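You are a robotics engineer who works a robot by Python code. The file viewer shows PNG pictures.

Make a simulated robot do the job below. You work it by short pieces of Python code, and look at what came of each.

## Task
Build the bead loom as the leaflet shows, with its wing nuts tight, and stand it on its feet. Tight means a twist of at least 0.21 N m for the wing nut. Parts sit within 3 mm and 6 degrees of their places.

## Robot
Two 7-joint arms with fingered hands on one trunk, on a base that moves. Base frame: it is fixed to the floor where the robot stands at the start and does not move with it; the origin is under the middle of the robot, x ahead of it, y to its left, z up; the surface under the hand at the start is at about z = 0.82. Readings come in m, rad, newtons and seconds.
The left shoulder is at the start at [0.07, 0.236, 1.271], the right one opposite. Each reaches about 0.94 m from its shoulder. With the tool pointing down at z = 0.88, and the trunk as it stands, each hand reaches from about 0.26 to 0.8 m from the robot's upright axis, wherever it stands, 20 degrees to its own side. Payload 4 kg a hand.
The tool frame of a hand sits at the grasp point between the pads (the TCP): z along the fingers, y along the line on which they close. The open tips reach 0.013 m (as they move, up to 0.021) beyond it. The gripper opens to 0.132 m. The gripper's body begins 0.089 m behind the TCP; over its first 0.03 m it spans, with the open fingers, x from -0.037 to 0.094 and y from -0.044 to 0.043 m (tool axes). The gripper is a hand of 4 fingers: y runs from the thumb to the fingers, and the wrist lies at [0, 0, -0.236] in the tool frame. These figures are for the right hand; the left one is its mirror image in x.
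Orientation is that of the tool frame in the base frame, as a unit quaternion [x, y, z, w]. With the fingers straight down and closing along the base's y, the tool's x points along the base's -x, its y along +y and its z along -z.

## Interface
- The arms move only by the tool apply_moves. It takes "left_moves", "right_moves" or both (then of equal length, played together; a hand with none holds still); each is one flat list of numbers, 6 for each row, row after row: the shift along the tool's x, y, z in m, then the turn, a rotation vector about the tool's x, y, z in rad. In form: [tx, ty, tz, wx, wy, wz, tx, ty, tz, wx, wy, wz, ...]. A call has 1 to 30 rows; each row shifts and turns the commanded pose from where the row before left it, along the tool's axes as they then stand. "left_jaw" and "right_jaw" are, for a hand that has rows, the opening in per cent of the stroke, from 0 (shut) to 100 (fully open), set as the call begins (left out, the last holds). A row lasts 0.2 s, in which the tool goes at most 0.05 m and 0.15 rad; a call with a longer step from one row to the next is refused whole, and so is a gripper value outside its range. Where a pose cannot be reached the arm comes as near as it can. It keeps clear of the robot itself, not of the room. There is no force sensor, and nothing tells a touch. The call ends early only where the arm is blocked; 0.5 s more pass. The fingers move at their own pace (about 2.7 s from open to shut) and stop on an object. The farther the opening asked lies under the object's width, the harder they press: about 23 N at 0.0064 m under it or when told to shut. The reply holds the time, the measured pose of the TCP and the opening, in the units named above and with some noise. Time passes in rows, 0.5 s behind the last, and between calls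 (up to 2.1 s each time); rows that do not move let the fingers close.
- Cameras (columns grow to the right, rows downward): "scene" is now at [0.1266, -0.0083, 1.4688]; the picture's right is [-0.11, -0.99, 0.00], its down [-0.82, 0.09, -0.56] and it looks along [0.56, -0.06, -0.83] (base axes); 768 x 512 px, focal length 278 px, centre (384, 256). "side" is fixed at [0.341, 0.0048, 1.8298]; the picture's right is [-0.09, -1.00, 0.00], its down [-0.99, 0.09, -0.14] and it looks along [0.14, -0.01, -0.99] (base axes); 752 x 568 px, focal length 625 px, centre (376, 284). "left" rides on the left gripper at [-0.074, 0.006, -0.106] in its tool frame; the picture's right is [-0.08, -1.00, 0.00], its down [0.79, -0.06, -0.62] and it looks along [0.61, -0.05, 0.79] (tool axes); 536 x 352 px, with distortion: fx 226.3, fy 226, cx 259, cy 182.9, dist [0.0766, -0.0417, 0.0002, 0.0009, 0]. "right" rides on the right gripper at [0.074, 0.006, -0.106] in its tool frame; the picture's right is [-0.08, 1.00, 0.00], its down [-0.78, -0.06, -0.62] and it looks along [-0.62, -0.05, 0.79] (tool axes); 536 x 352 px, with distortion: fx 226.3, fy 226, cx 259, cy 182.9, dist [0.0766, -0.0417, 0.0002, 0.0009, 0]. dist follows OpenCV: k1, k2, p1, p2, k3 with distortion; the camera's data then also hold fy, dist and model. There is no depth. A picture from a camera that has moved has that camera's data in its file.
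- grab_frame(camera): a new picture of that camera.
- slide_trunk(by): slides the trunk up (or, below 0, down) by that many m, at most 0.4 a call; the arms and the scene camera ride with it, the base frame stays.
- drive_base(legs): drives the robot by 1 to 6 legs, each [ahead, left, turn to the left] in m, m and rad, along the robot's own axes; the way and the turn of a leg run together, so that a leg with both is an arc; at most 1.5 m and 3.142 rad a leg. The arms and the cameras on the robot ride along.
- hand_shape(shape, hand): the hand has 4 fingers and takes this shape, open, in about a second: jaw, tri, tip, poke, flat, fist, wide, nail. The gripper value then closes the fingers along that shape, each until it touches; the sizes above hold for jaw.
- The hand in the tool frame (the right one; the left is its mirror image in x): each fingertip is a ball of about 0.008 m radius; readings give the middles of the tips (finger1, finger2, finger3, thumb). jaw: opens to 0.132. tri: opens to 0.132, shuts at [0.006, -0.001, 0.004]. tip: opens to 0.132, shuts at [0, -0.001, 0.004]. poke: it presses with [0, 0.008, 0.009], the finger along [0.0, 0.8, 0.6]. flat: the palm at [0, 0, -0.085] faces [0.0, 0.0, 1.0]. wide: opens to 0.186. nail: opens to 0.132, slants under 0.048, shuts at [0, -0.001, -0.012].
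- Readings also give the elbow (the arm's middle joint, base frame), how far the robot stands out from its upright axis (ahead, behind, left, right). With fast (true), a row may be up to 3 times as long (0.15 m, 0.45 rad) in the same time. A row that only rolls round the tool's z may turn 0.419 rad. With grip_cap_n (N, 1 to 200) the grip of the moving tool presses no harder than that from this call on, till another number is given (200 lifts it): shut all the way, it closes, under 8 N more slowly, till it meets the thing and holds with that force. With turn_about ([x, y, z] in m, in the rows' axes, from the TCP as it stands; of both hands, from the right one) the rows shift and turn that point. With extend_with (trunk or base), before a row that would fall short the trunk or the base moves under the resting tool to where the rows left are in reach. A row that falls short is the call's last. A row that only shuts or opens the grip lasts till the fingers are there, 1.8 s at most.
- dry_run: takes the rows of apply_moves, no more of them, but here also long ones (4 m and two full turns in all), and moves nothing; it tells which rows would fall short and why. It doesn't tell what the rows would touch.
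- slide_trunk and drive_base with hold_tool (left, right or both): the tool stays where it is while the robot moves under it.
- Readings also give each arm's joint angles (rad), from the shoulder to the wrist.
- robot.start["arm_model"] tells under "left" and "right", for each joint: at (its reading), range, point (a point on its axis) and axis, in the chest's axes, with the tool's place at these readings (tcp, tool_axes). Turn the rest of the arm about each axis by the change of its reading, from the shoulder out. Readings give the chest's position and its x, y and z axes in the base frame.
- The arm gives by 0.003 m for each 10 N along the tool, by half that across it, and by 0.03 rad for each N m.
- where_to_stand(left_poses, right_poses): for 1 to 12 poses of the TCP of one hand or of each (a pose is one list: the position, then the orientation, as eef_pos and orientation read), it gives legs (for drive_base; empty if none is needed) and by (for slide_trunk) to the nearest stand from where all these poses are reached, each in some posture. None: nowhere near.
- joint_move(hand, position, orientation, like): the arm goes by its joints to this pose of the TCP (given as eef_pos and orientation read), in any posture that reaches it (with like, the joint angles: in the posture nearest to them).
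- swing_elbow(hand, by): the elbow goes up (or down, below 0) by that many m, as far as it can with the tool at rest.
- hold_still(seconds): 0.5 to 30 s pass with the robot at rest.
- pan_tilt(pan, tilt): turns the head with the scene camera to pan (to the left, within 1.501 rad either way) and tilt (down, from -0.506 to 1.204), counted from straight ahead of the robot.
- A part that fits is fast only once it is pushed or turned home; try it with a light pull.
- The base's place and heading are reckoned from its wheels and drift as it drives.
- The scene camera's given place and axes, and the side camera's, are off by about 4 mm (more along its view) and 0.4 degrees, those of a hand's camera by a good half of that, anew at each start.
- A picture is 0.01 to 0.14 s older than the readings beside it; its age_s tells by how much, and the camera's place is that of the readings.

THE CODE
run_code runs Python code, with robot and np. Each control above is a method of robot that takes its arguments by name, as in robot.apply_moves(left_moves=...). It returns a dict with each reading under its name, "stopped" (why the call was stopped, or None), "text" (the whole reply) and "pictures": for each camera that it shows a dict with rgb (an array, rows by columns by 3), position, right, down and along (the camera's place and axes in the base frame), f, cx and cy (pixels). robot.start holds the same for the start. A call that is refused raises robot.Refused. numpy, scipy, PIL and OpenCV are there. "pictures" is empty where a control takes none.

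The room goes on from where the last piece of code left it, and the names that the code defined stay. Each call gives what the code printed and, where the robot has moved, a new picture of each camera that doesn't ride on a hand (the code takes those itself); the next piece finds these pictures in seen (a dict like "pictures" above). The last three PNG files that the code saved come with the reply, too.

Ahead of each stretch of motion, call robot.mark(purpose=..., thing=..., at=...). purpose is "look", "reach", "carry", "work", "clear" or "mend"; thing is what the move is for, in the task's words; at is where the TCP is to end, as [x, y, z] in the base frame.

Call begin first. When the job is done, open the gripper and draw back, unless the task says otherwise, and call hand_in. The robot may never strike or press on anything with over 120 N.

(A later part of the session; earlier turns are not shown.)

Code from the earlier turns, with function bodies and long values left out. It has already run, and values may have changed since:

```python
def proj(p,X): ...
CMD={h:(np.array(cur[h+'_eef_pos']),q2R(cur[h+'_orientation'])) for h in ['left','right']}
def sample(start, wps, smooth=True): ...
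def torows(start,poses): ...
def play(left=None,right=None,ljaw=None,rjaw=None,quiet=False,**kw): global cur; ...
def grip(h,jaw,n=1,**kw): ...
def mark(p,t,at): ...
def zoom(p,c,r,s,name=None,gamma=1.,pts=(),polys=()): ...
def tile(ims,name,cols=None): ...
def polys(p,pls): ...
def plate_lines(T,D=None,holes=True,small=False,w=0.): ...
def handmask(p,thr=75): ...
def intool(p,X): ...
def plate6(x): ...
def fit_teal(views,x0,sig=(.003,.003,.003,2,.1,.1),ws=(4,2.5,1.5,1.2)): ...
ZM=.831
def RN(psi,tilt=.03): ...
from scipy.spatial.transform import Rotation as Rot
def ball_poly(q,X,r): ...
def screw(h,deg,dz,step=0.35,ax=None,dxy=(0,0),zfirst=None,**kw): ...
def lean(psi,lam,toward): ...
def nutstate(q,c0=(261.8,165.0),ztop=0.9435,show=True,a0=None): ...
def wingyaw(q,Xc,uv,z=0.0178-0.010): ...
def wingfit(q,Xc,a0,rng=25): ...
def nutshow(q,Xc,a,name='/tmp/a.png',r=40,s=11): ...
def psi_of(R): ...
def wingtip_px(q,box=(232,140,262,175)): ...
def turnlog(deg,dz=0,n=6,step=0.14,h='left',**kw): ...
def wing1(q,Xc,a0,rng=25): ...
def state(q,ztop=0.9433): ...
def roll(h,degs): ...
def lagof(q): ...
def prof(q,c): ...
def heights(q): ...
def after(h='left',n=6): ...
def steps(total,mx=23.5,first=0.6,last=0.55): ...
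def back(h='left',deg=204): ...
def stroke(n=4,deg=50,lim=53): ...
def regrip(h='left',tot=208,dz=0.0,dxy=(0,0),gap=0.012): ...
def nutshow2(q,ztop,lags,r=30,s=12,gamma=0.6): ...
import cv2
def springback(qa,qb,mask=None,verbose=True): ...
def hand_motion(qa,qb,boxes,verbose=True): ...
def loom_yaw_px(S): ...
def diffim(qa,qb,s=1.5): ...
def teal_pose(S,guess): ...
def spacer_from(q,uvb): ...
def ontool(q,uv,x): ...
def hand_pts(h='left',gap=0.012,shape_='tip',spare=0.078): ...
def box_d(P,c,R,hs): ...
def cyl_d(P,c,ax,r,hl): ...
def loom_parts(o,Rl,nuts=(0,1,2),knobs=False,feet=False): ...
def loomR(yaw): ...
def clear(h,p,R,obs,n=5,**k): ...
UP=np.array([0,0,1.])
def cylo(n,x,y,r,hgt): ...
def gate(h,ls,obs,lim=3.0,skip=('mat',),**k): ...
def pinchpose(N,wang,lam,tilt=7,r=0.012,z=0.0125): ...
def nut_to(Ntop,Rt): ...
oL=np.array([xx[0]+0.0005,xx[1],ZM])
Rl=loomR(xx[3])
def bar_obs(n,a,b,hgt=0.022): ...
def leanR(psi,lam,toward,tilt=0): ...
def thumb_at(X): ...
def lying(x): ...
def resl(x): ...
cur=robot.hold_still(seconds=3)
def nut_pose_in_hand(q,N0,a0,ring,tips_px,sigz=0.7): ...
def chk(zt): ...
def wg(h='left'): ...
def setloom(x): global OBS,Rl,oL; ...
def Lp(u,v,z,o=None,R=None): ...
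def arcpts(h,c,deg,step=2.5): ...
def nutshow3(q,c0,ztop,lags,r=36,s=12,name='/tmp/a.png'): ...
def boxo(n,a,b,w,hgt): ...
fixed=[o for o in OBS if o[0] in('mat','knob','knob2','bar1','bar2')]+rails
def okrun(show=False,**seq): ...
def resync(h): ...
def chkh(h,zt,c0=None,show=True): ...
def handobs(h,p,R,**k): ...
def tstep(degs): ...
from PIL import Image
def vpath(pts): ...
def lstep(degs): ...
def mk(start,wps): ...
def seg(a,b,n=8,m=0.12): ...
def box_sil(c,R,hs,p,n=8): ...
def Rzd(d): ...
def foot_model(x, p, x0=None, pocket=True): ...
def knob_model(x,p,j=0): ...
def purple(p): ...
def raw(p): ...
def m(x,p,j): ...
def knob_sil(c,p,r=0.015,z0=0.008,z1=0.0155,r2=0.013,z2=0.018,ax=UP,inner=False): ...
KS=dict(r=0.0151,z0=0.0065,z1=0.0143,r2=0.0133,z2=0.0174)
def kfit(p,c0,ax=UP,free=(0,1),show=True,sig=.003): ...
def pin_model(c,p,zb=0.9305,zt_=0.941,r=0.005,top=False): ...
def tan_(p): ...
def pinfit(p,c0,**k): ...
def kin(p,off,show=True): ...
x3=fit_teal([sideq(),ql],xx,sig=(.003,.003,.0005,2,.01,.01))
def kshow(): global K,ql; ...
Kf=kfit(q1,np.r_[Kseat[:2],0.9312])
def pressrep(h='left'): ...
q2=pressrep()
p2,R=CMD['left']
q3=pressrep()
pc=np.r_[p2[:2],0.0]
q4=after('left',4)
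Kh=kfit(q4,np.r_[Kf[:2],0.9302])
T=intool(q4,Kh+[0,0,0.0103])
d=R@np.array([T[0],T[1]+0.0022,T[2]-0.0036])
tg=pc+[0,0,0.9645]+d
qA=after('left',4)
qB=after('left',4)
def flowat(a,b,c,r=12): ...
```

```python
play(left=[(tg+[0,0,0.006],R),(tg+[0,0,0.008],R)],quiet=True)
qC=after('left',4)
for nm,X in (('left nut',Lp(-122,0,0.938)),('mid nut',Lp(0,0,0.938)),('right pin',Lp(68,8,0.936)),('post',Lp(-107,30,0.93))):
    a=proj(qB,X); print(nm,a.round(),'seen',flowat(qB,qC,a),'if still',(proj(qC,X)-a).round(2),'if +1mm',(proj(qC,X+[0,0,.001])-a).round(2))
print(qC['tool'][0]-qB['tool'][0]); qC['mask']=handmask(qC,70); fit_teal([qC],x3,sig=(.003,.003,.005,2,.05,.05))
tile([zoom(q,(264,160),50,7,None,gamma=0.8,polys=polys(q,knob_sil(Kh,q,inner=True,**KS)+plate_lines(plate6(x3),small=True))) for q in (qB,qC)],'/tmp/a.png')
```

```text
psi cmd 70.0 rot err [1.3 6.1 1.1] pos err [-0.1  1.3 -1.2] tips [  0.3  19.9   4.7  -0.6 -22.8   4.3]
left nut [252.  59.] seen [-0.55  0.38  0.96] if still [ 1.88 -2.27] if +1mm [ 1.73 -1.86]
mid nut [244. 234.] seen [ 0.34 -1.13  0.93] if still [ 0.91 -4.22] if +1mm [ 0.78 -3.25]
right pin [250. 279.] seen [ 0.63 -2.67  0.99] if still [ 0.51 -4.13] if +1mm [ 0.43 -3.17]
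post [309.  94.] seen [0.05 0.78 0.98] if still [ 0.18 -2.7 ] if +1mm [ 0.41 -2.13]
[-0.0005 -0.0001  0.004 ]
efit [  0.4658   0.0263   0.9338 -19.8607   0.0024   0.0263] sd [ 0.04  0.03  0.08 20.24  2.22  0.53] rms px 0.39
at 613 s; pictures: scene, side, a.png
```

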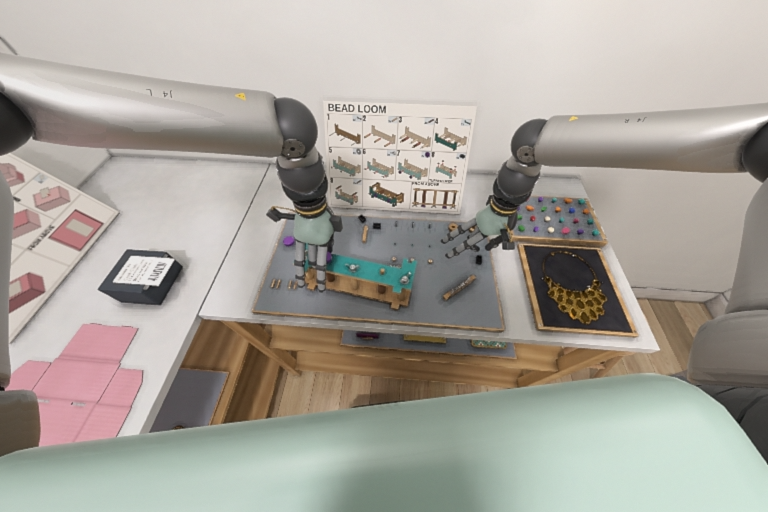

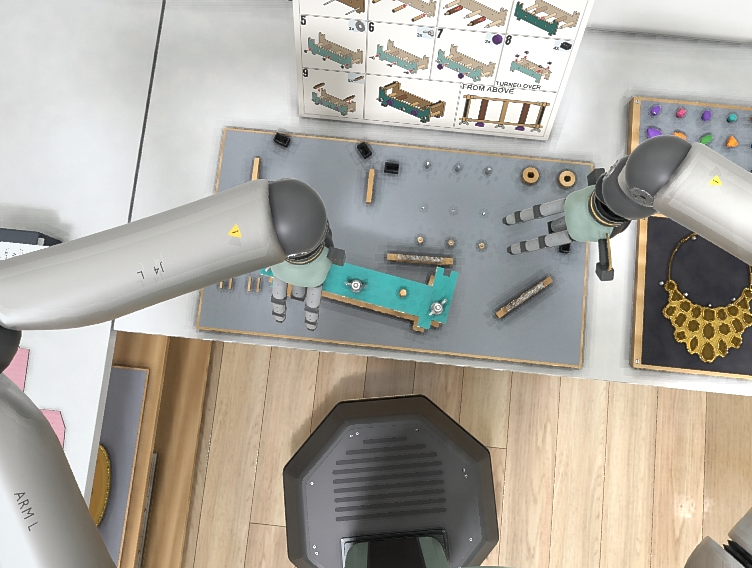

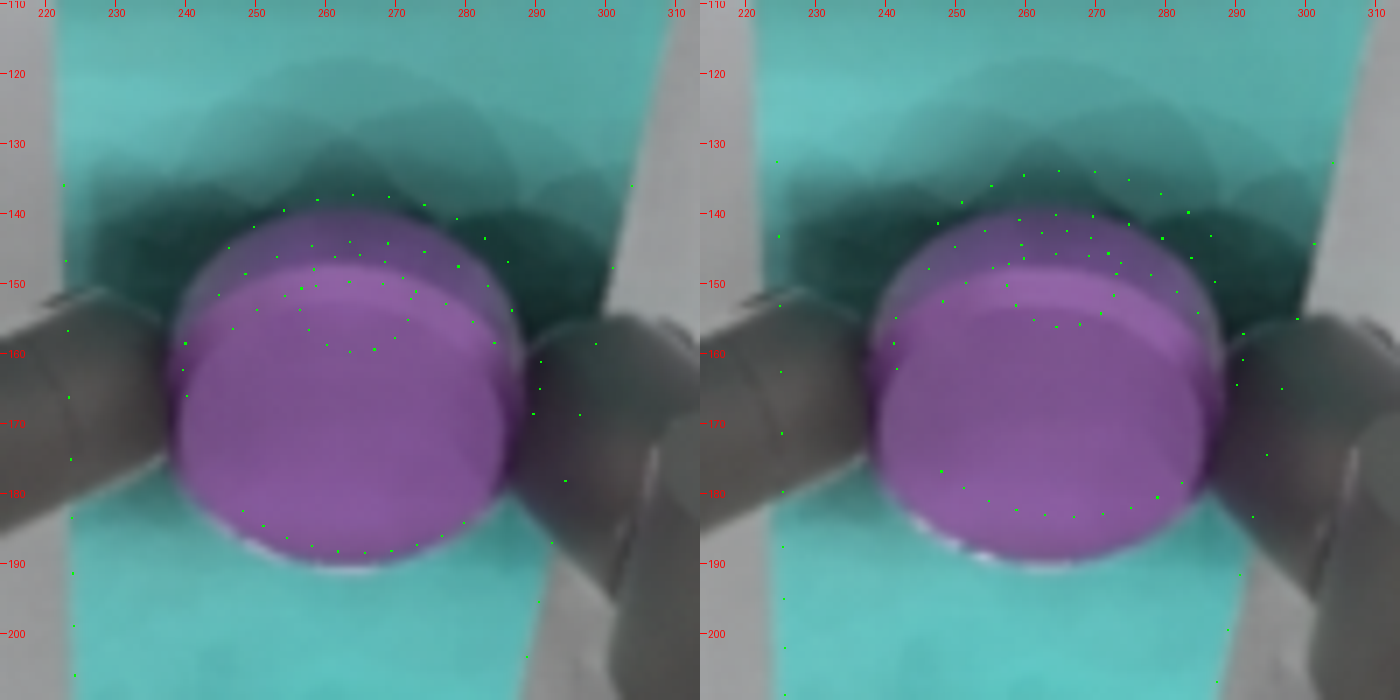

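```python
xx=np.array([0.4660,0.0262,0.9303,-20.1,0,0]); setloom(xx)
def loomP(kn=()):
    ob=loom_parts(oL,Rl)
    for u in kn: ob.append(('knob on',lambda P,c=Lp(u,8,0.939):cyl_d(P,c,UP,0.0152,0.009)))
    return ob
LP=loomP((-68,))
fixed=[o for o in fixed if o[0]!='knob']+[boxo('railL',(0.646,0.183),(0.701,0.173),0.008,0.013),boxo('railR',(0.615,-0.004),(0.67,-0.014),0.008,0.013)]
mark('clear','knob',tg+[0,0,0.03])
play(left=[(tg+[0,0,z],R) for z in (0.004,0.001,0)],quiet=True)
K2=np.array([0.6362,0.2105,ZM]); Rk=RN(79,.045)
hv=K2+[0,0,0.0103+0.026]-Rk@np.array([0,-0.002,0.0036])
L=[(tg,R),(tg,R),(tg+[0,0,0.004],R)]
L+=mk(L[-1],[(tg+[0,0,0.035],None,.02),(np.array([0.56,0.17,0.985]),RN(75,.045),.04),(np.array([0.625,0.208,0.95]),Rk,.04),(hv,Rk,.03)])
c=[clear('left',p,R_,LP+fixed[1:],1,gap=0.044,spare=0.1)[0][:2] for p,R_ in L]; print(c)
assert min(x[0] for x in c[3:])>3 and okrun(False,left=L)
mark('reach','knob',hv-[0,0,0.026])
play(left=L,ljaw=0.042)
ql=after('left',5); K2=kfit(ql,K2)
zoom(ql,(261,150),63,7,'/tmp/a.png',gamma=0.8,polys=polys(ql,knob_sil(K2,ql,inner=True,**KS)))
```

```text
[(np.float64(3.2), 'teal'), (np.float64(3.2), 'teal'), (np.float64(6.3), 'teal'), (np.float64(10.0), 'knob on'), (np.float64(20.8), 'knob on'), (np.float64(22.0), 'nut0'), (np.float64(21.9), 'nut0'), (np.float64(30.0), 'nut0'), (np.float64(43.7), 'nut0'), (np.float64(37.7), 'nut0'), (np.float64(39.9), 'nut0'), (np.float64(41.4), 'teal'), (np.float64(39.4), 'knob2'), (np.float64(20.0), 'knob2'), (np.float64(15.7), 'knob2')]
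left t=618.3 pos [0.6356 0.2116 0.8684] err mm [ 1.2  0.7 -2.6] rot mrad [1.5 0.3 3.5] open 0.0396 q [1.712, 0.344, -2.199, 1.159, -1.114, 0.37, -0.913]
  psi cmd 79.0 rot err [1.9 1.2 2.2] pos err [ 0.2  1.2 -1.7] tips [ -0.5  28.4   5.7   0.9 -30.3   4.2]
efit [0.6379 0.2109] sd [0.08 0.06] rms px 0.26
at 618 s; pictures: scene, side, a.png
```

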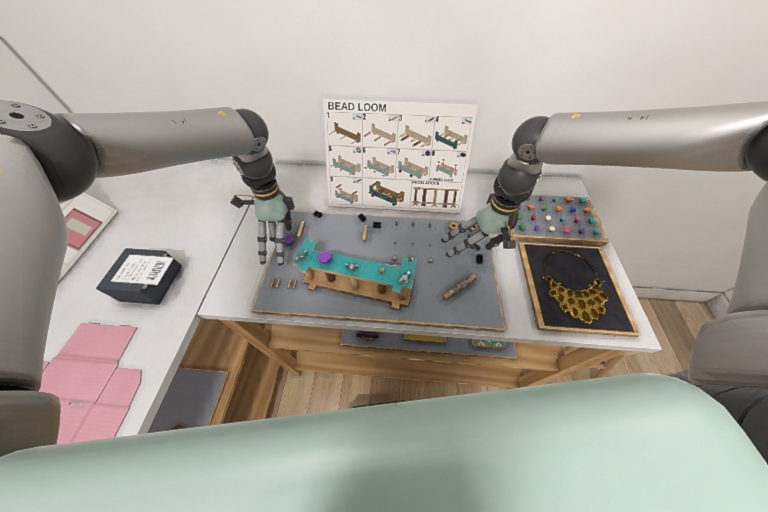

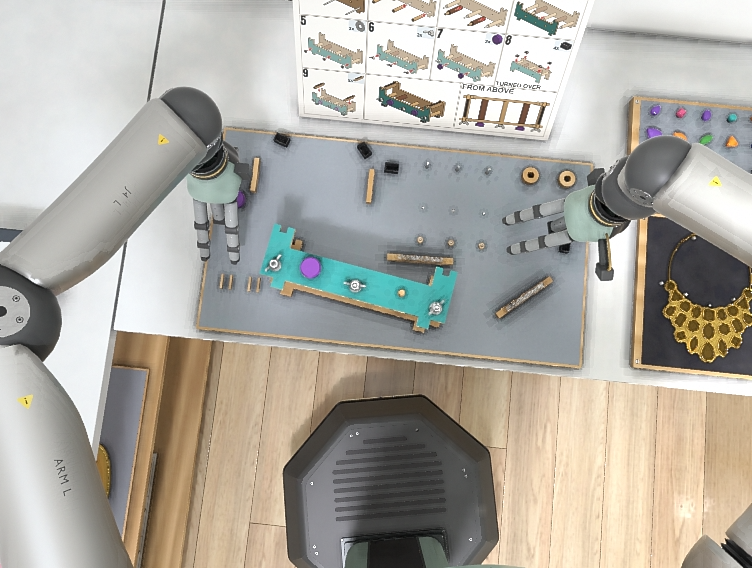

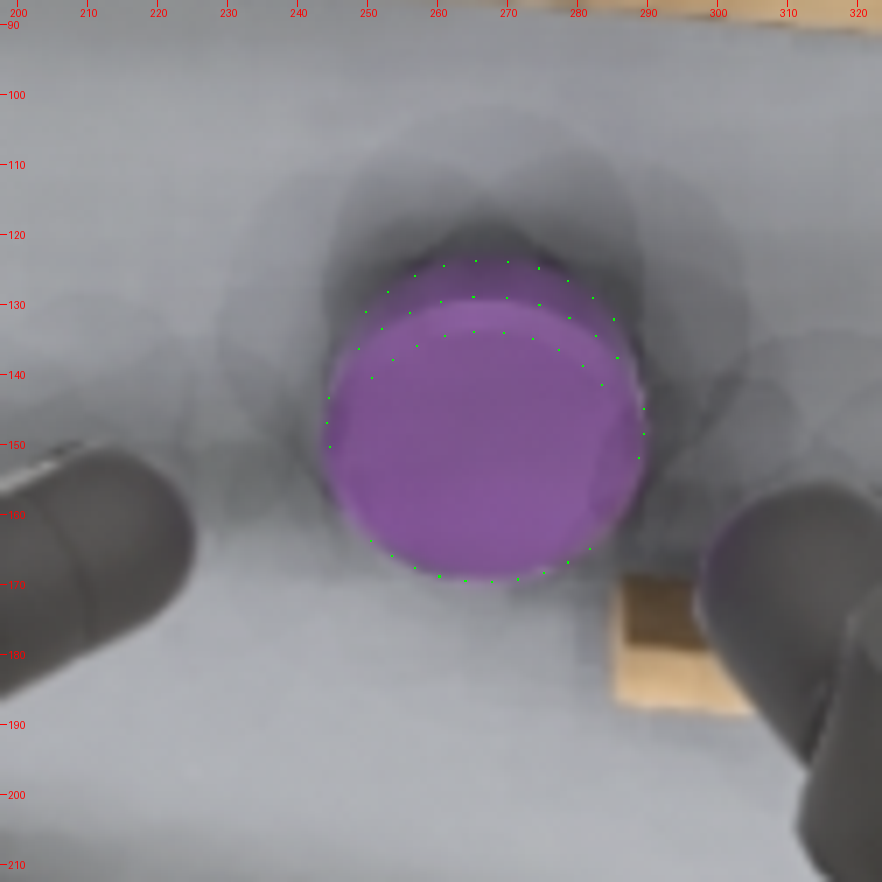

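```python
bl=ql['tool'][0]-ql['cmd'][0]; bl=(bl+np.array([0.0003,0.0007,-0.001]))/2
tgt=K2+[0,0,0.0103]-Rk@np.array([0,-0.002,0.0038])
print(clear('left',tgt,Rk,LP+[o for o in fixed if o[0]!='knob2'],3,gap=0.042,spare=0.1))
L=sample(CMD['left'],[(tgt-bl+[0,0,0.008],Rk,.015),(tgt-bl,Rk,.008)],False)
assert okrun(False,left=L)
play(left=L,quiet=True)
ql=after('left',3); K=kfit(ql,K2); T=intool(ql,K+[0,0,0.0103]); print((T*1e3).round(1))
assert abs(T[0])<0.0012 and abs(T[1]+.002)<0.002 and abs(T[2]-.0038)<0.0015
grip('left',0,grip_cap_n=6,quiet=True)
ql=after('left',4); pt,Rt=ql['tool']; K=kin(ql,intool(ql,K+Rt@np.array([0,-0.001,0]))); offK=intool(ql,K); print((offK*1e3).round(1),cur['left_opening'])
im1=zoom(ql,(264,160),50,7,None,gamma=0.8,polys=polys(ql,knob_sil(K,ql,inner=True,**KS)))
assert 0.022<cur['left_opening']<0.031
p,R=CMD['left']; pinR=Lp(68,8.4,0.941); R2_=RN(75,.045)
hv=pinR+[0,0,0.027]-R2_@offK-np.array([0.0003,0.001,-0.0012])
L=sample(CMD['left'],[(p+[0,0,0.012],None,.008),(p+[-0.005,-0.005,0.10],None,.04),(np.array([0.60,0.15,0.995]),None,.04),(hv+[0.02,0.03,0.012],R2_,.045),(hv,None,.02)])
gate('left',L,LP,8,gap=0.027,spare=0.1); assert okrun(False,left=L)
mark('carry','knob',hv)
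play(left=L)
ql=after('left',6); P=pinfit(ql,pinR); K=kin(ql,offK); print(P,K,(intool(ql,K)*1e3).round(1),'diff mm',((P-K)*1e3).round(2))
tile([im1,zoom(ql,(264,150),50,7,None,gamma=0.8,polys=polys(ql,knob_sil(K,ql,inner=True,**KS)+pin_model(P,ql,top=True)))],'/tmp/a.png')
```

```text
[(np.float64(0.3), 'mat', [0.0, -31.0, 4.0]), (np.float64(12.3), 'railL', [0.0, -33.0, -4.0]), (np.float64(27.6), 'rail2', [23.0, 100.0, -10.0])]
  psi cmd 79.0 rot err [ 2.  -2.1  1.4] pos err [ 0.6  1.3 -0.9] tips [ -0.5  28.4   5.7   0.9 -30.3   4.2]
efit [0.6383 0.2104] sd [0.08 0.06] rms px 0.41
[ 0.8 -2.3  4.3]
  psi cmd 79.0 rot err [ 2.  -1.9  1.6] pos err [ 0.6  1.2 -1.1] tips [  0.5  19.9   5.6   0.1 -23.    3.5]
efit [-0.0015  0.0005] sd [0.08 0.06] rms px 0.17
[ 0.6 -2.2 14.4] 0.0247
rows 15 worst (np.float64(29.4), 'nut0', [23.0, 100.0, -10.0])
left t=624.4 pos [ 0.4487 -0.0393  0.9823] err mm [-0.2  1.3 -1.4] rot mrad [6.2 5.5 0.7] open 0.0235 q [1.939, 0.052, -1.923, 1.74, -1.194, 0.353, -0.152]
  psi cmd 75.0 rot err [6.1 4.3 2.8] pos err [ 0.1  1.4 -1.7] tips [ -0.6  20.1   6.   -0.2 -22.2   4.3]
efit [ 0.4506 -0.039   0.0051] sd [0.07 0.15 0.08] rms px 0.08
efit [-0.0003  0.    ] sd [0.08 0.06] rms px 0.17
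[ 0.4506 -0.039   0.941 ] [ 0.45   -0.04    0.9675] [ 0.6 -1.9 14.4] diff mm [  0.63   1.04 -26.48]
at 624 s; pictures: scene, side, a.png
```

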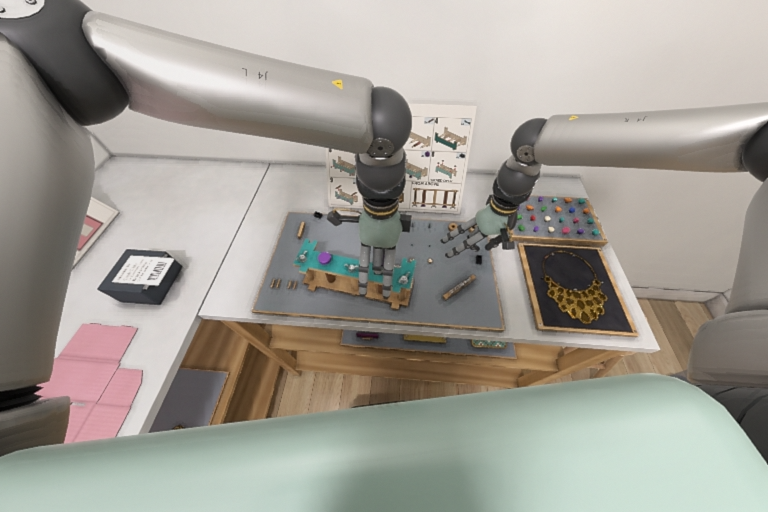

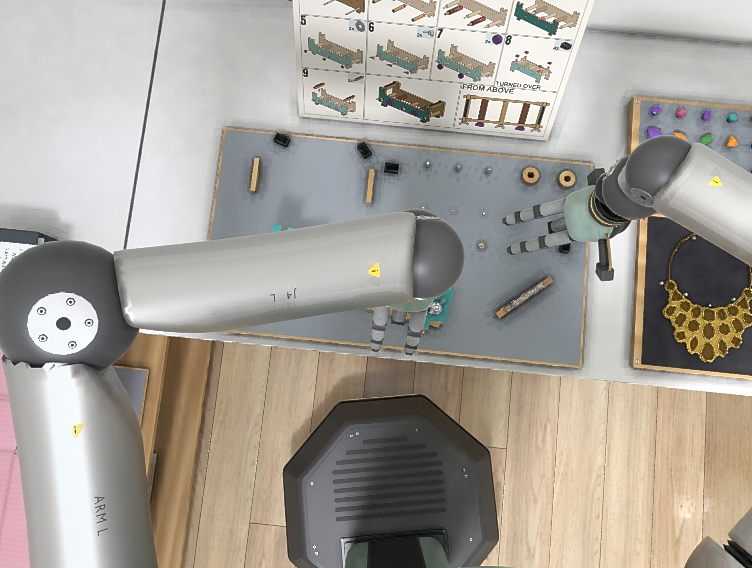

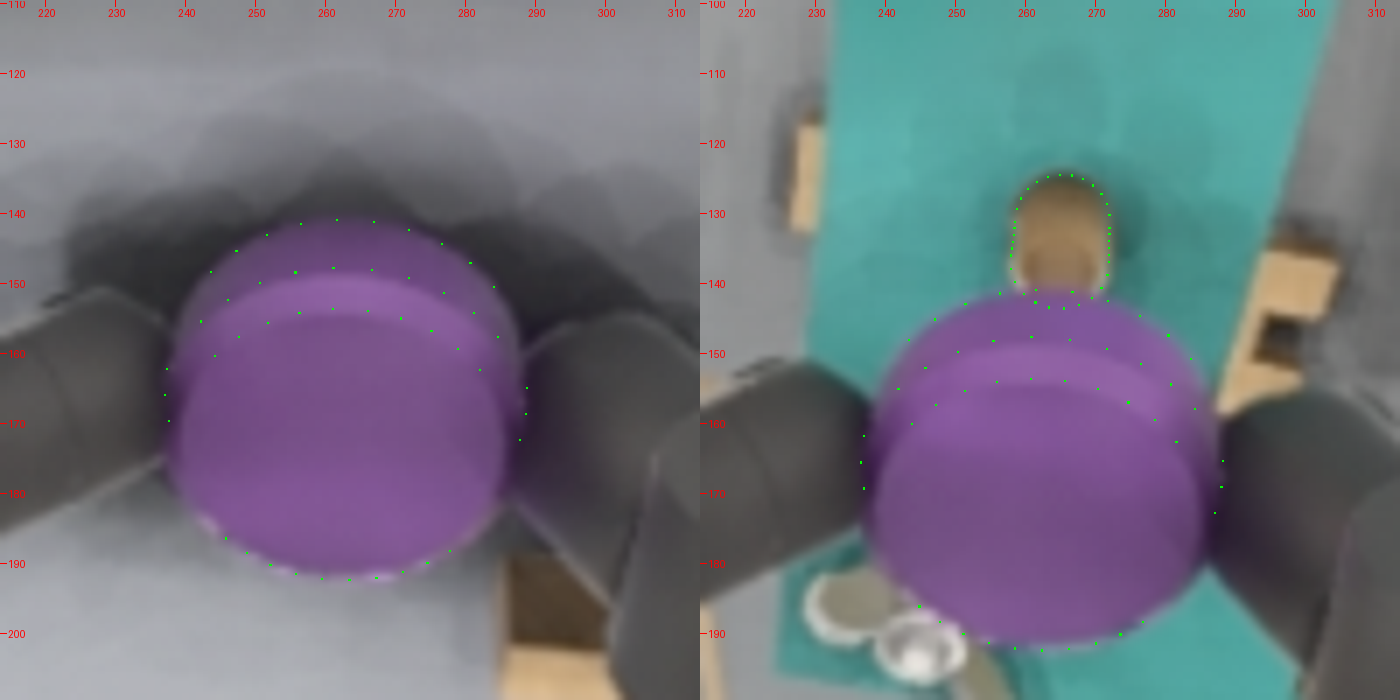

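```python
offK=intool(ql,K); p,R=CMD['left']; d=P-K
L=[(p+[d[0],d[1],z],R) for z in (-0.012,-0.021,d[2]+0.002,d[2]-0.0005,d[2]-0.003)]
assert okrun(False,left=L)
play(left=L,quiet=True); im1=kshow()
T=intool(ql,K); assert np.abs(T-offK)[:2].max()<0.0009
p,R=CMD['left']
play(left=[(p+[0,0,-z],R) for z in (0.0025,0.005,0.0072)],quiet=True); im2=kshow()
tile([im1,im2],'/tmp/a.png')
```

```text
psi cmd 75.0 rot err [5.3 4.7 1.4] pos err [ 0.6  1.  -1.1] tips [  0.5  18.1   5.1  -0.2 -20.8   3.4]
knob [ 0.4515 -0.0396  0.9386] tool [ 0.7 -2.3 14.4] vs pin [ 0.8 -0.6 -2.4] 0.0222
  psi cmd 75.0 rot err [5.8 3.7 1.6] pos err [-0.   1.9 -0.7] tips [  0.5  18.1   5.1  -0.2 -20.8   3.4]
knob [ 0.4508 -0.0389  0.9318] tool [ 1.  -2.3 14.4] vs pin [ 0.1  0.  -9.2] 0.0229
at 627 s; pictures: scene, side, a.png
```

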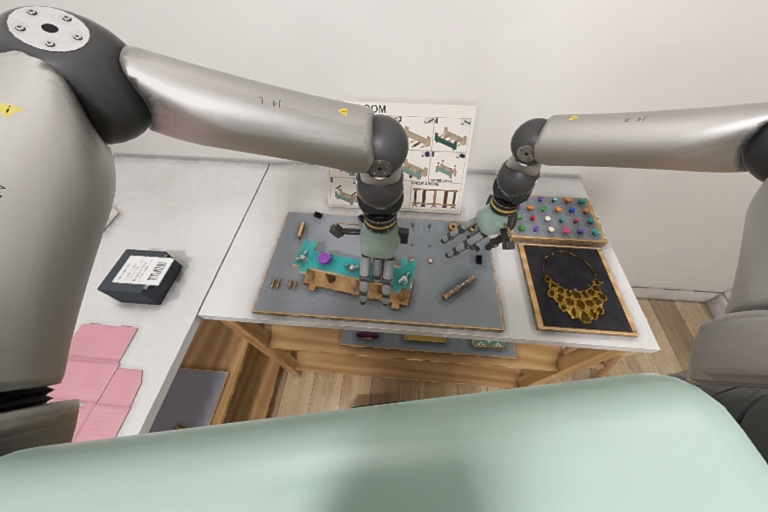

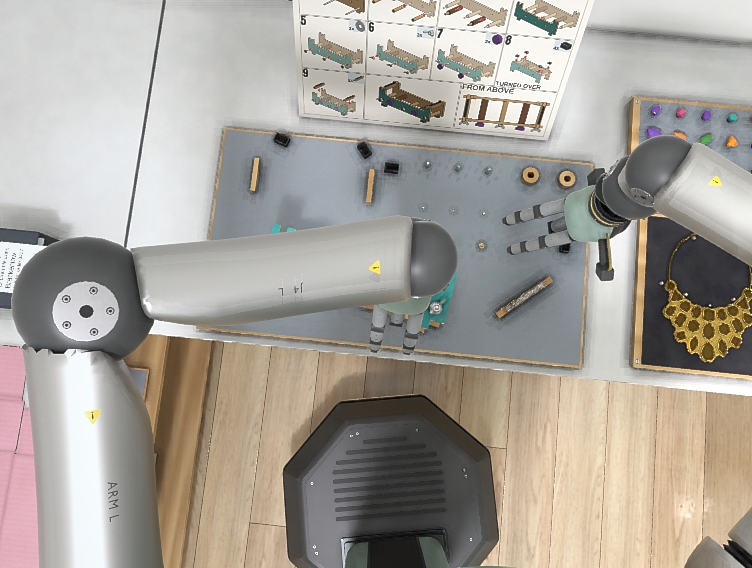

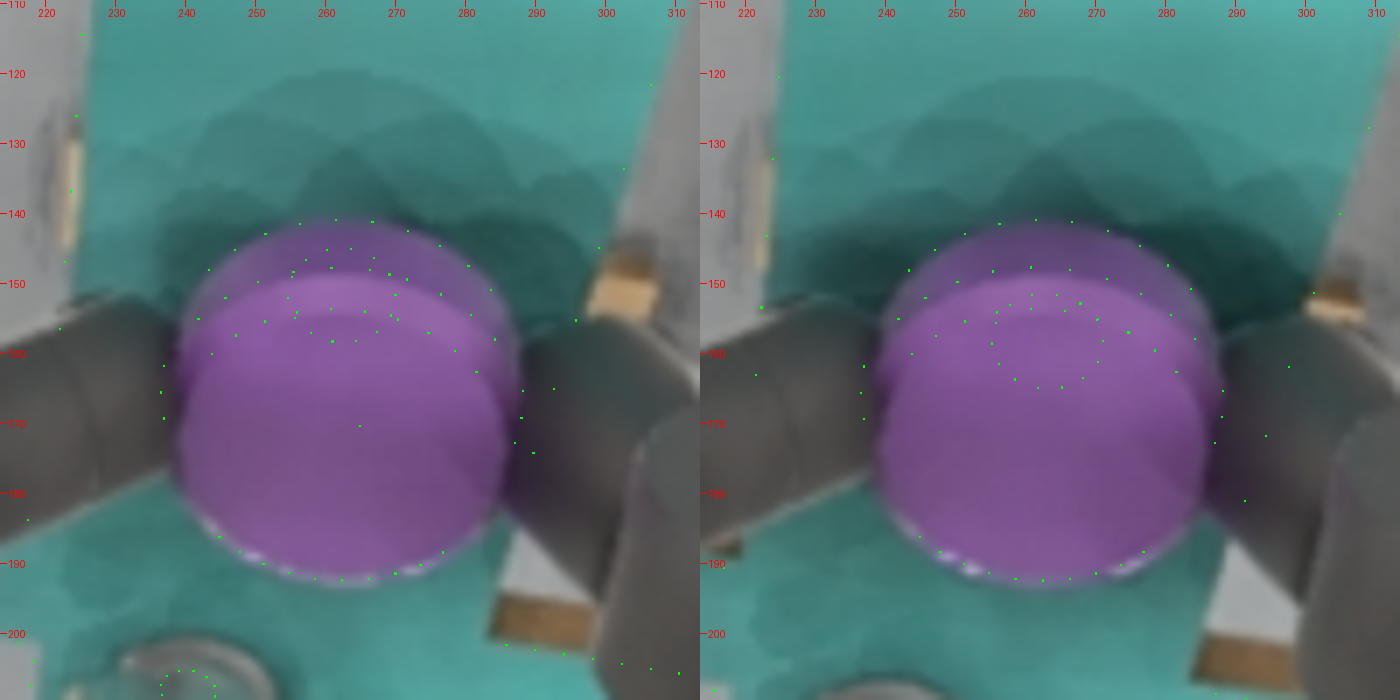

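```python
p,R=CMD['left']; print(p)
sh=R@np.array([0.0006,-0.0008,0]); sh[2]=0; pc=np.r_[(p+sh)[:2],0]
mark('work','knob',pc+[0,0,0.96])
play(left=[(p,R),(p,R),(p+sh+[0,0,0.003],R),(p+sh+[0,0,0.012],R),(pc+[0,0,0.967],R)],ljaw=0.038,quiet=True)
q1=after('left',4); Kf=kfit(q1,np.r_[K[:2],0.9318]); print(Kf)
assert np.linalg.norm((Kf-P)[:2])<0.002
play(left=[(pc+[0,0,z],R) for z in (0.9675,0.9675,0.9675,0.966,0.963,0.960,0.9565,0.953,0.953)],ljaw=0.002,grip_cap_n=200,quiet=True)
q3=pressrep()
tile([zoom(q,(264,150),50,7,None,gamma=0.8,polys=polys(q,knob_sil(Kf,q,inner=True,**KS)[:1]+knob_sil(Kf,q,inner=True,**KS)[4:])) for q in (q1,q3)],'/tmp/a.png')
```

```text
[ 0.4495 -0.0396  0.947 ]
  psi cmd 75.0 rot err [5.3 4.3 1.4] pos err [-0.6  1.7 -1. ] tips [  0.4  26.7   4.3   0.4 -28.5   3.8]
efit [ 0.4509 -0.0396] sd [0.08 0.06] rms px 0.20
[ 0.4509 -0.0396  0.9318]
  psi cmd 75.0 rot err [ 2.7 -0.3  3.9] pos err [0.3 0.3 6.2] tips [-0.4  4.8  5.1  0.  -5.7  1.9]
   z 0.9592 cmd 0.953 open 0.0001
at 633 s; pictures: scene, side, a.png
```

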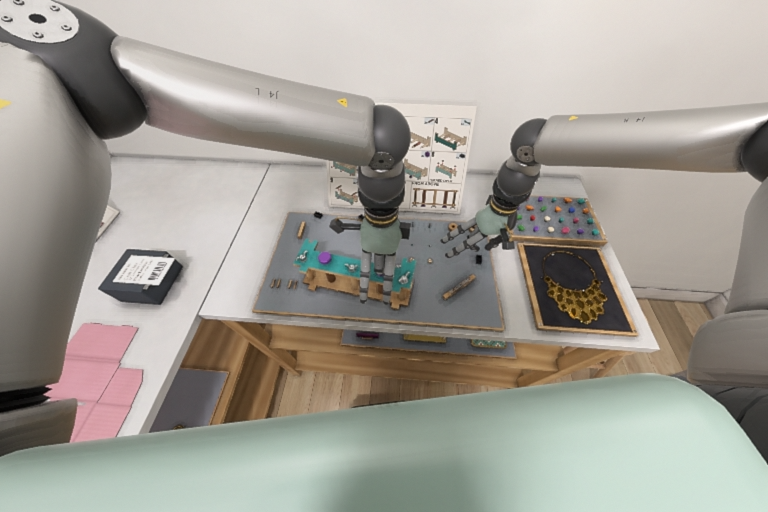

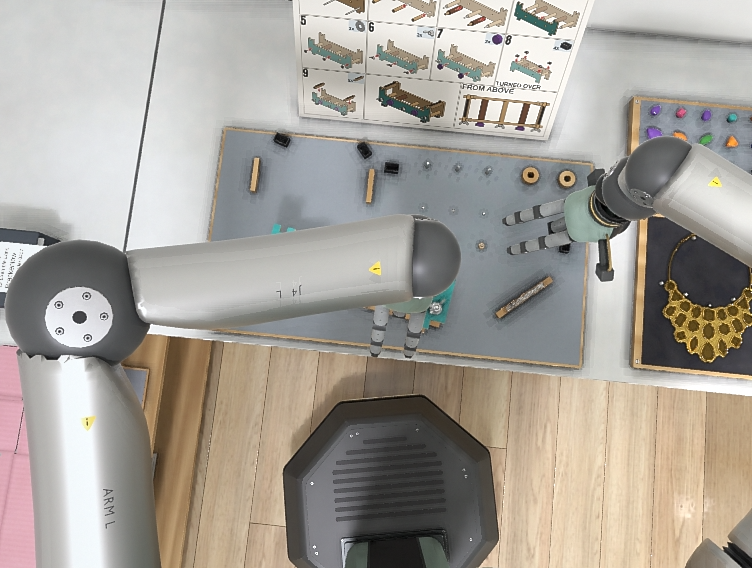

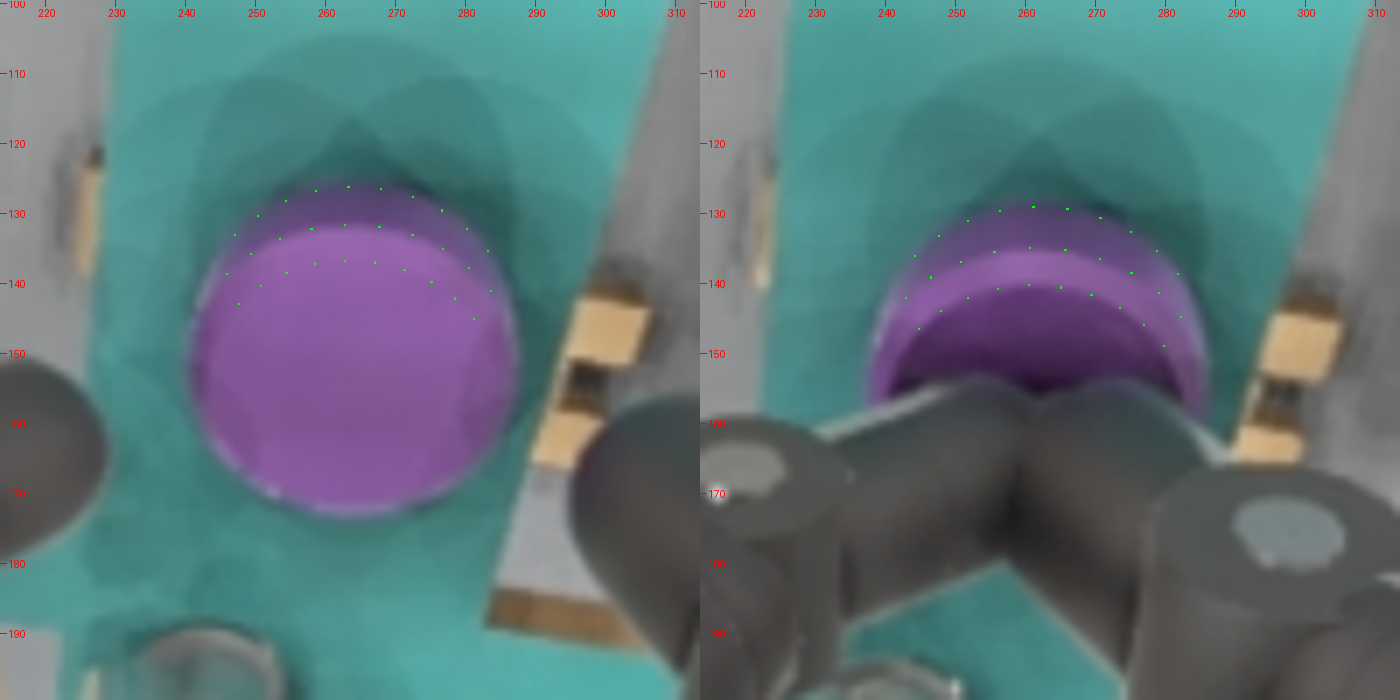

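```python
play(left=[(pc+[0,0,z],R) for z in (0.958,0.9635,0.9645)],quiet=True)
play(left=[(pc+[0,0,0.9645],R)],ljaw=0.039,quiet=True)
q4=after('left',4); Kh=kfit(q4,np.r_[Kf[:2],0.9305]); print(Kh,cur['left_opening'])
T=intool(q4,Kh+[0,0,0.0103]); d=R@np.array([T[0]-0.0004,T[1]+0.0018,T[2]-0.0036]); print(d*1e3)
tg=pc+[0,0,0.9645]+d
assert abs(d[0])<.003 and abs(d[1])<.003 and tg[2]>0.9440
play(left=[(tg+[0,0,0.009],R),(tg+[0,0,0.002],R),(tg,R)],quiet=True)
grip('left',0,grip_cap_n=6,quiet=True)
qA=after('left',4)
play(left=[(tg+[0,0,z],R) for z in (0.002,0.0045,0.007)],quiet=True)
qB=after('left',4)
tile([zoom(q,(264,160),50,7,None,gamma=0.8,polys=polys(q,knob_sil(Kh,q,inner=True,**KS)+plate_lines(plate6(x3),small=True))) for q in (qA,qB)],'/tmp/a.png')
for q in (qA,qB): q['mask']=handmask(q,70); fit_teal([q],x3,sig=(.003,.003,.005,2,.05,.05))
for nm,X in (('right nut',Lp(122,0,0.938)),('mid nut',Lp(0,0,0.938))):
    a=proj(qA,X); print(nm,a.round(),'seen',flowat(qA,qB,a),'if still',(proj(qB,X)-a).round(2),'if +1mm',(proj(qB,X+[0,0,.001])-a).round(2))
```

```text
psi cmd 75.0 rot err [4.5 4.6 2. ] pos err [ 0.6  1.3 -1.1] tips [  0.2  27.2   4.7  -0.1 -28.4   3.5]
efit [ 0.4509 -0.0394] sd [0.08 0.06] rms px 0.23
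[ 0.4509 -0.0394  0.9305] 0.0389
[ -1.2493   0.3375 -18.8905]
  psi cmd 75.0 rot err [3.4 3.8 2.7] pos err [ 0.7  1.3 -1.3] tips [ -0.2  20.    5.2   0.6 -21.3   3.5]
  psi cmd 75.0 rot err [5.3 5.4 1.8] pos err [-0.3  1.2 -1.1] tips [ -0.2  20.    5.2   0.6 -21.3   3.5]
efit [  0.4661   0.026    0.9301 -19.977    0.0109   0.0131] sd [ 0.05  0.09  0.22 51.76  3.11  1.84] rms px 0.23
efit [  0.4664   0.0279   0.9374 -20.6147  -0.046    0.0448] sd [ 0.07  0.08  0.39 59.1   5.56  3.07] rms px 0.29
right nut [238. 225.] seen [-0.48 -0.33  0.97] if still [ 2.52 -7.26] if +1mm [ 2.37 -6.3 ]
mid nut [272.  24.] seen [ 0.13 -0.8   0.95] if still [ 2.33 -1.85] if +1mm [ 2.33 -1.7 ]
at 639 s; pictures: scene, side, a.png
```

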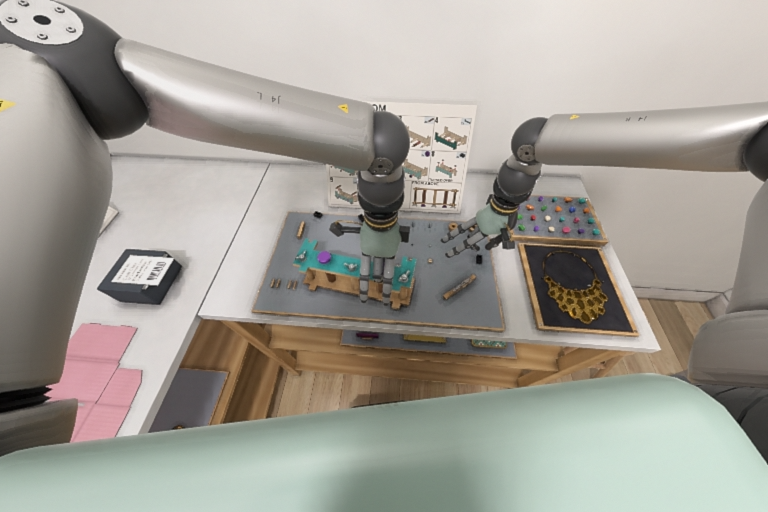

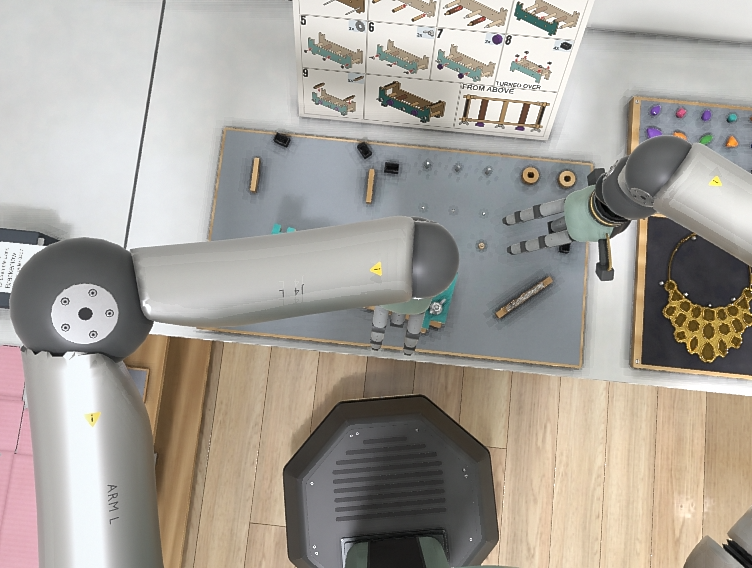

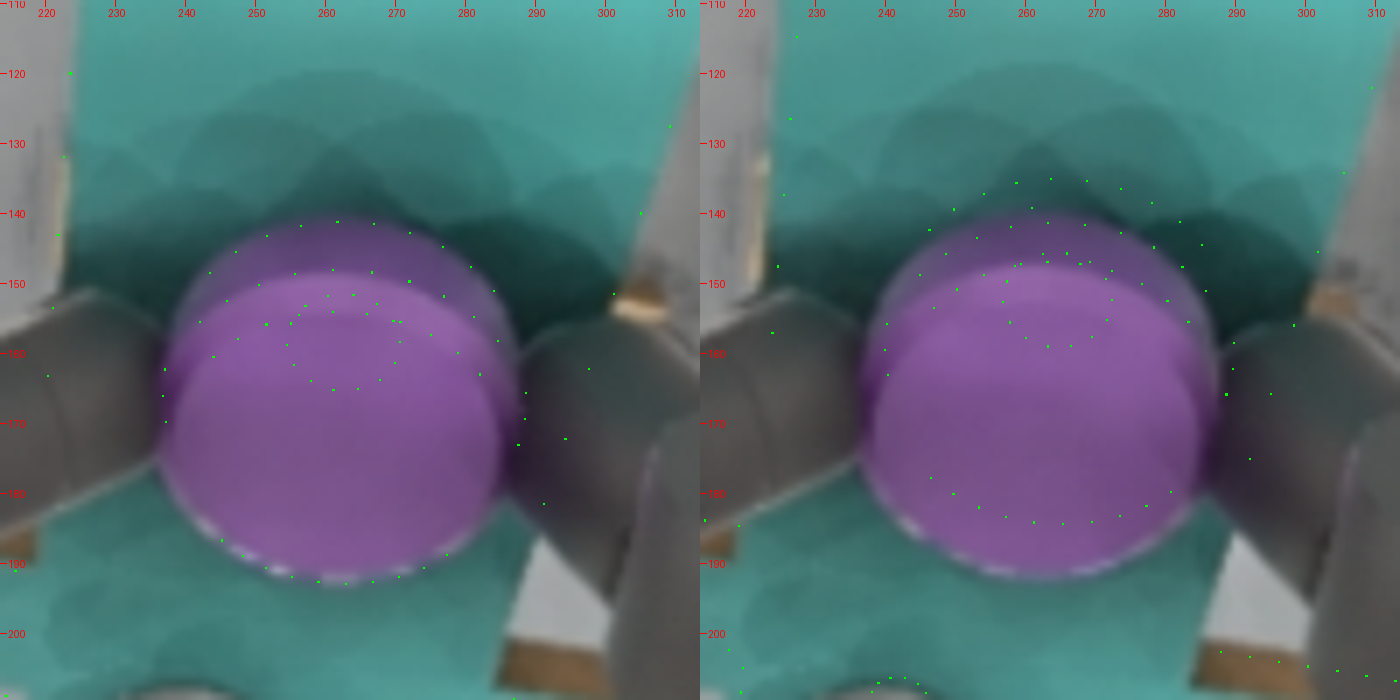

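```python
def loomT(c,yaw,th):
    """pose (o,R) of the loom turned up by th (deg); c = where the point (0,0,w=50) is"""
    R=loomR(yaw)@Rot.from_euler('x',th,degrees=True).as_matrix(); return np.array(c)-R@np.array([0,0,0.05]),R
o_,R_=loomT((0,0,0),0,90); print(R_.round(2))
def gripT(h,T,beta=0,v=41,w=97.3,u=123.75):
    o,R=T; s=-1 if h=='left' else 1
    Rh=np.c_[[0,s,0],[s,0,0],[0,0,-1.]]   # tool axes in the loom frame
    Rh=Rot.from_euler('x',-beta,degrees=True).as_matrix()@Rh
    return o+R@np.array([s*u,v,w])*1e-3,R@Rh
T0=(oL,Rl); c0=oL+[0,0,0.05]
def tryit(h,cend,yaw,beta,show=False):
    g0=gripT(h,T0,beta); p=CMD[h][0]
    ls=sample(CMD[h],[(np.r_[p[:2],1.0],None,.2),(g0[0]+[0,0,0.06],g0[1],.3,.8),(g0[0],g0[1],.1)],False); n0=len(ls)
    for s in np.linspace(0,1,10)[1:]:
        c=c0*(1-s)+np.array(cend)*s+[0,0,0.02*np.sin(np.pi*s)]
        ls.append(gripT(h,loomT(c,xx[3]*(1-s)+yaw*s,90*s),beta))
    r=robot.dry_run(**{h+'_moves':torows(CMD[h],ls)}); t=r['text'].split('\n')[0]
    print(h,cend,yaw,beta,'n0',n0,'|',t[:330]); return r
for beta in (0,25):
  for cend,yaw in (((0.455,0.035,0.868),-10),((0.55,0.05,0.868),-10),((0.65,0.05,0.868),-10)):
    for h in ('left','right'): r=tryit(h,cend,yaw,beta)
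print(r.keys())
```

```text
[[ 0.  0. -1.]
 [-1.  0.  0.]
 [ 0.  1.  0.]]
left (0.455, 0.035, 0.868) -10 0 n0 5 | left hand would fall short: row 11, 12, 13, 14 (row 11: joint 4, 7 at its end (1 is at the shoulder); short by 0.011 m and 0.122 rad; another posture of the arm reaches the last pose; with extend_with the robot looks for a place from which the rows are in reach)
right (0.455, 0.035, 0.868) -10 0 n0 6 | right hand would fall short: row 5, 6, 7, 8, 9, 10, 11, 12, 13, 14, 15 (row 5: the arm would meet the other arm; short by 0.021 m and 0.244 rad; another posture of the arm reaches the last pose; with extend_with the robot looks for a place from which the rows are in reach)
left (0.55, 0.05, 0.868) -10 0 n0 5 | left hand would fall short: row 11, 12, 13, 14 (row 11: joint 3, 7 at its end (1 is at the shoulder); short by 0.004 m and 0.052 rad; another posture of the arm reaches the last pose; with extend_with the robot looks for a place from which the rows are in reach)
right (0.55, 0.05, 0.868) -10 0 n0 6 | right hand would fall short: row 5, 6, 7, 8, 9, 10, 11, 12, 13, 14, 15 (row 5: the arm would meet the other arm; short by 0.021 m and 0.244 rad; another posture of the arm reaches the last pose; with extend_with the robot looks for a place from which the rows are in reach)
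left (0.65, 0.05, 0.868) -10 0 n0 5 | left hand would fall short: row 12, 13, 14 (row 12: joint 3, 7 at its end (1 is at the shoulder); short by 0.01 m and 0.122 rad; another posture of the arm reaches the last pose; with extend_with the robot looks for a place from which the rows are in reach)
right (0.65, 0.05, 0.868) -10 0 n0 6 | right hand would fall short: row 5, 6, 7, 8, 9, 10, 11, 12, 13, 14, 15 (row 5: the arm would meet the other arm; short by 0.021 m and 0.244 rad; the last pose is in reach with the trunk moved by 0.05 m; with extend_with the robot looks for a place from which the rows are in reach)
left (0.455, 0.035, 0.868) -10 25 n0 5 | left hand would fall short: row 13, 14 (row 13: joint 4 at its end (1 is at the shoulder); short by 0.017 m and 0.157 rad; another posture of the arm reaches the last pose; with extend_with the robot looks for a place from which the rows are in reach)
right (0.455, 0.035, 0.868) -10 25 n0 6 | right hand would fall short: row 8, 9, 10, 11, 12, 13, 14, 15 (row 8: the arm would meet the other arm; short by 0.01 m and 0.14 rad; the last pose is in reach with the trunk moved by 0.05 m; with extend_with the robot looks for a place from which the rows are in reach)
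left (0.55, 0.05, 0.868) -10 25 n0 5 | left hand would fall short: row 14 (row 14: joint 3, 7 at its end (1 is at the shoulder); short by 0.016 m and 0.175 rad; another posture of the arm reaches the last pose; with extend_with the robot looks for a place from which the rows are in reach)
right (0.55, 0.05, 0.868) -10 25 n0 6 | right hand would fall short: row 8, 9, 10, 11, 12, 13, 14, 15 (row 8: the arm would meet the other arm; short by 0.014 m and 0.209 rad; another posture of the arm reaches the last pose; with extend_with the robot looks for a place from which the rows are in reach)
left (0.65, 0.05, 0.868) -10 25 n0 5 | every row is in reach
right (0.65, 0.05, 0.868) -10 25 n0 6 | right hand would fall short: row 7, 8, 9, 10, 11, 12, 13, 14, 15 (row 7: the arm would meet the other arm; short by 0.005 m and 0.052 rad; the last pose is in reach with the trunk moved by 0.15 m; with extend_with the robot looks for a place from which the rows are in reach)
dict_keys(['stopped', 'text', 'right hand would fall short', 'right fingertips at the last pose, as now bent (base frame)', 'pictures'])
at 639 s; pictures: scene, side
```

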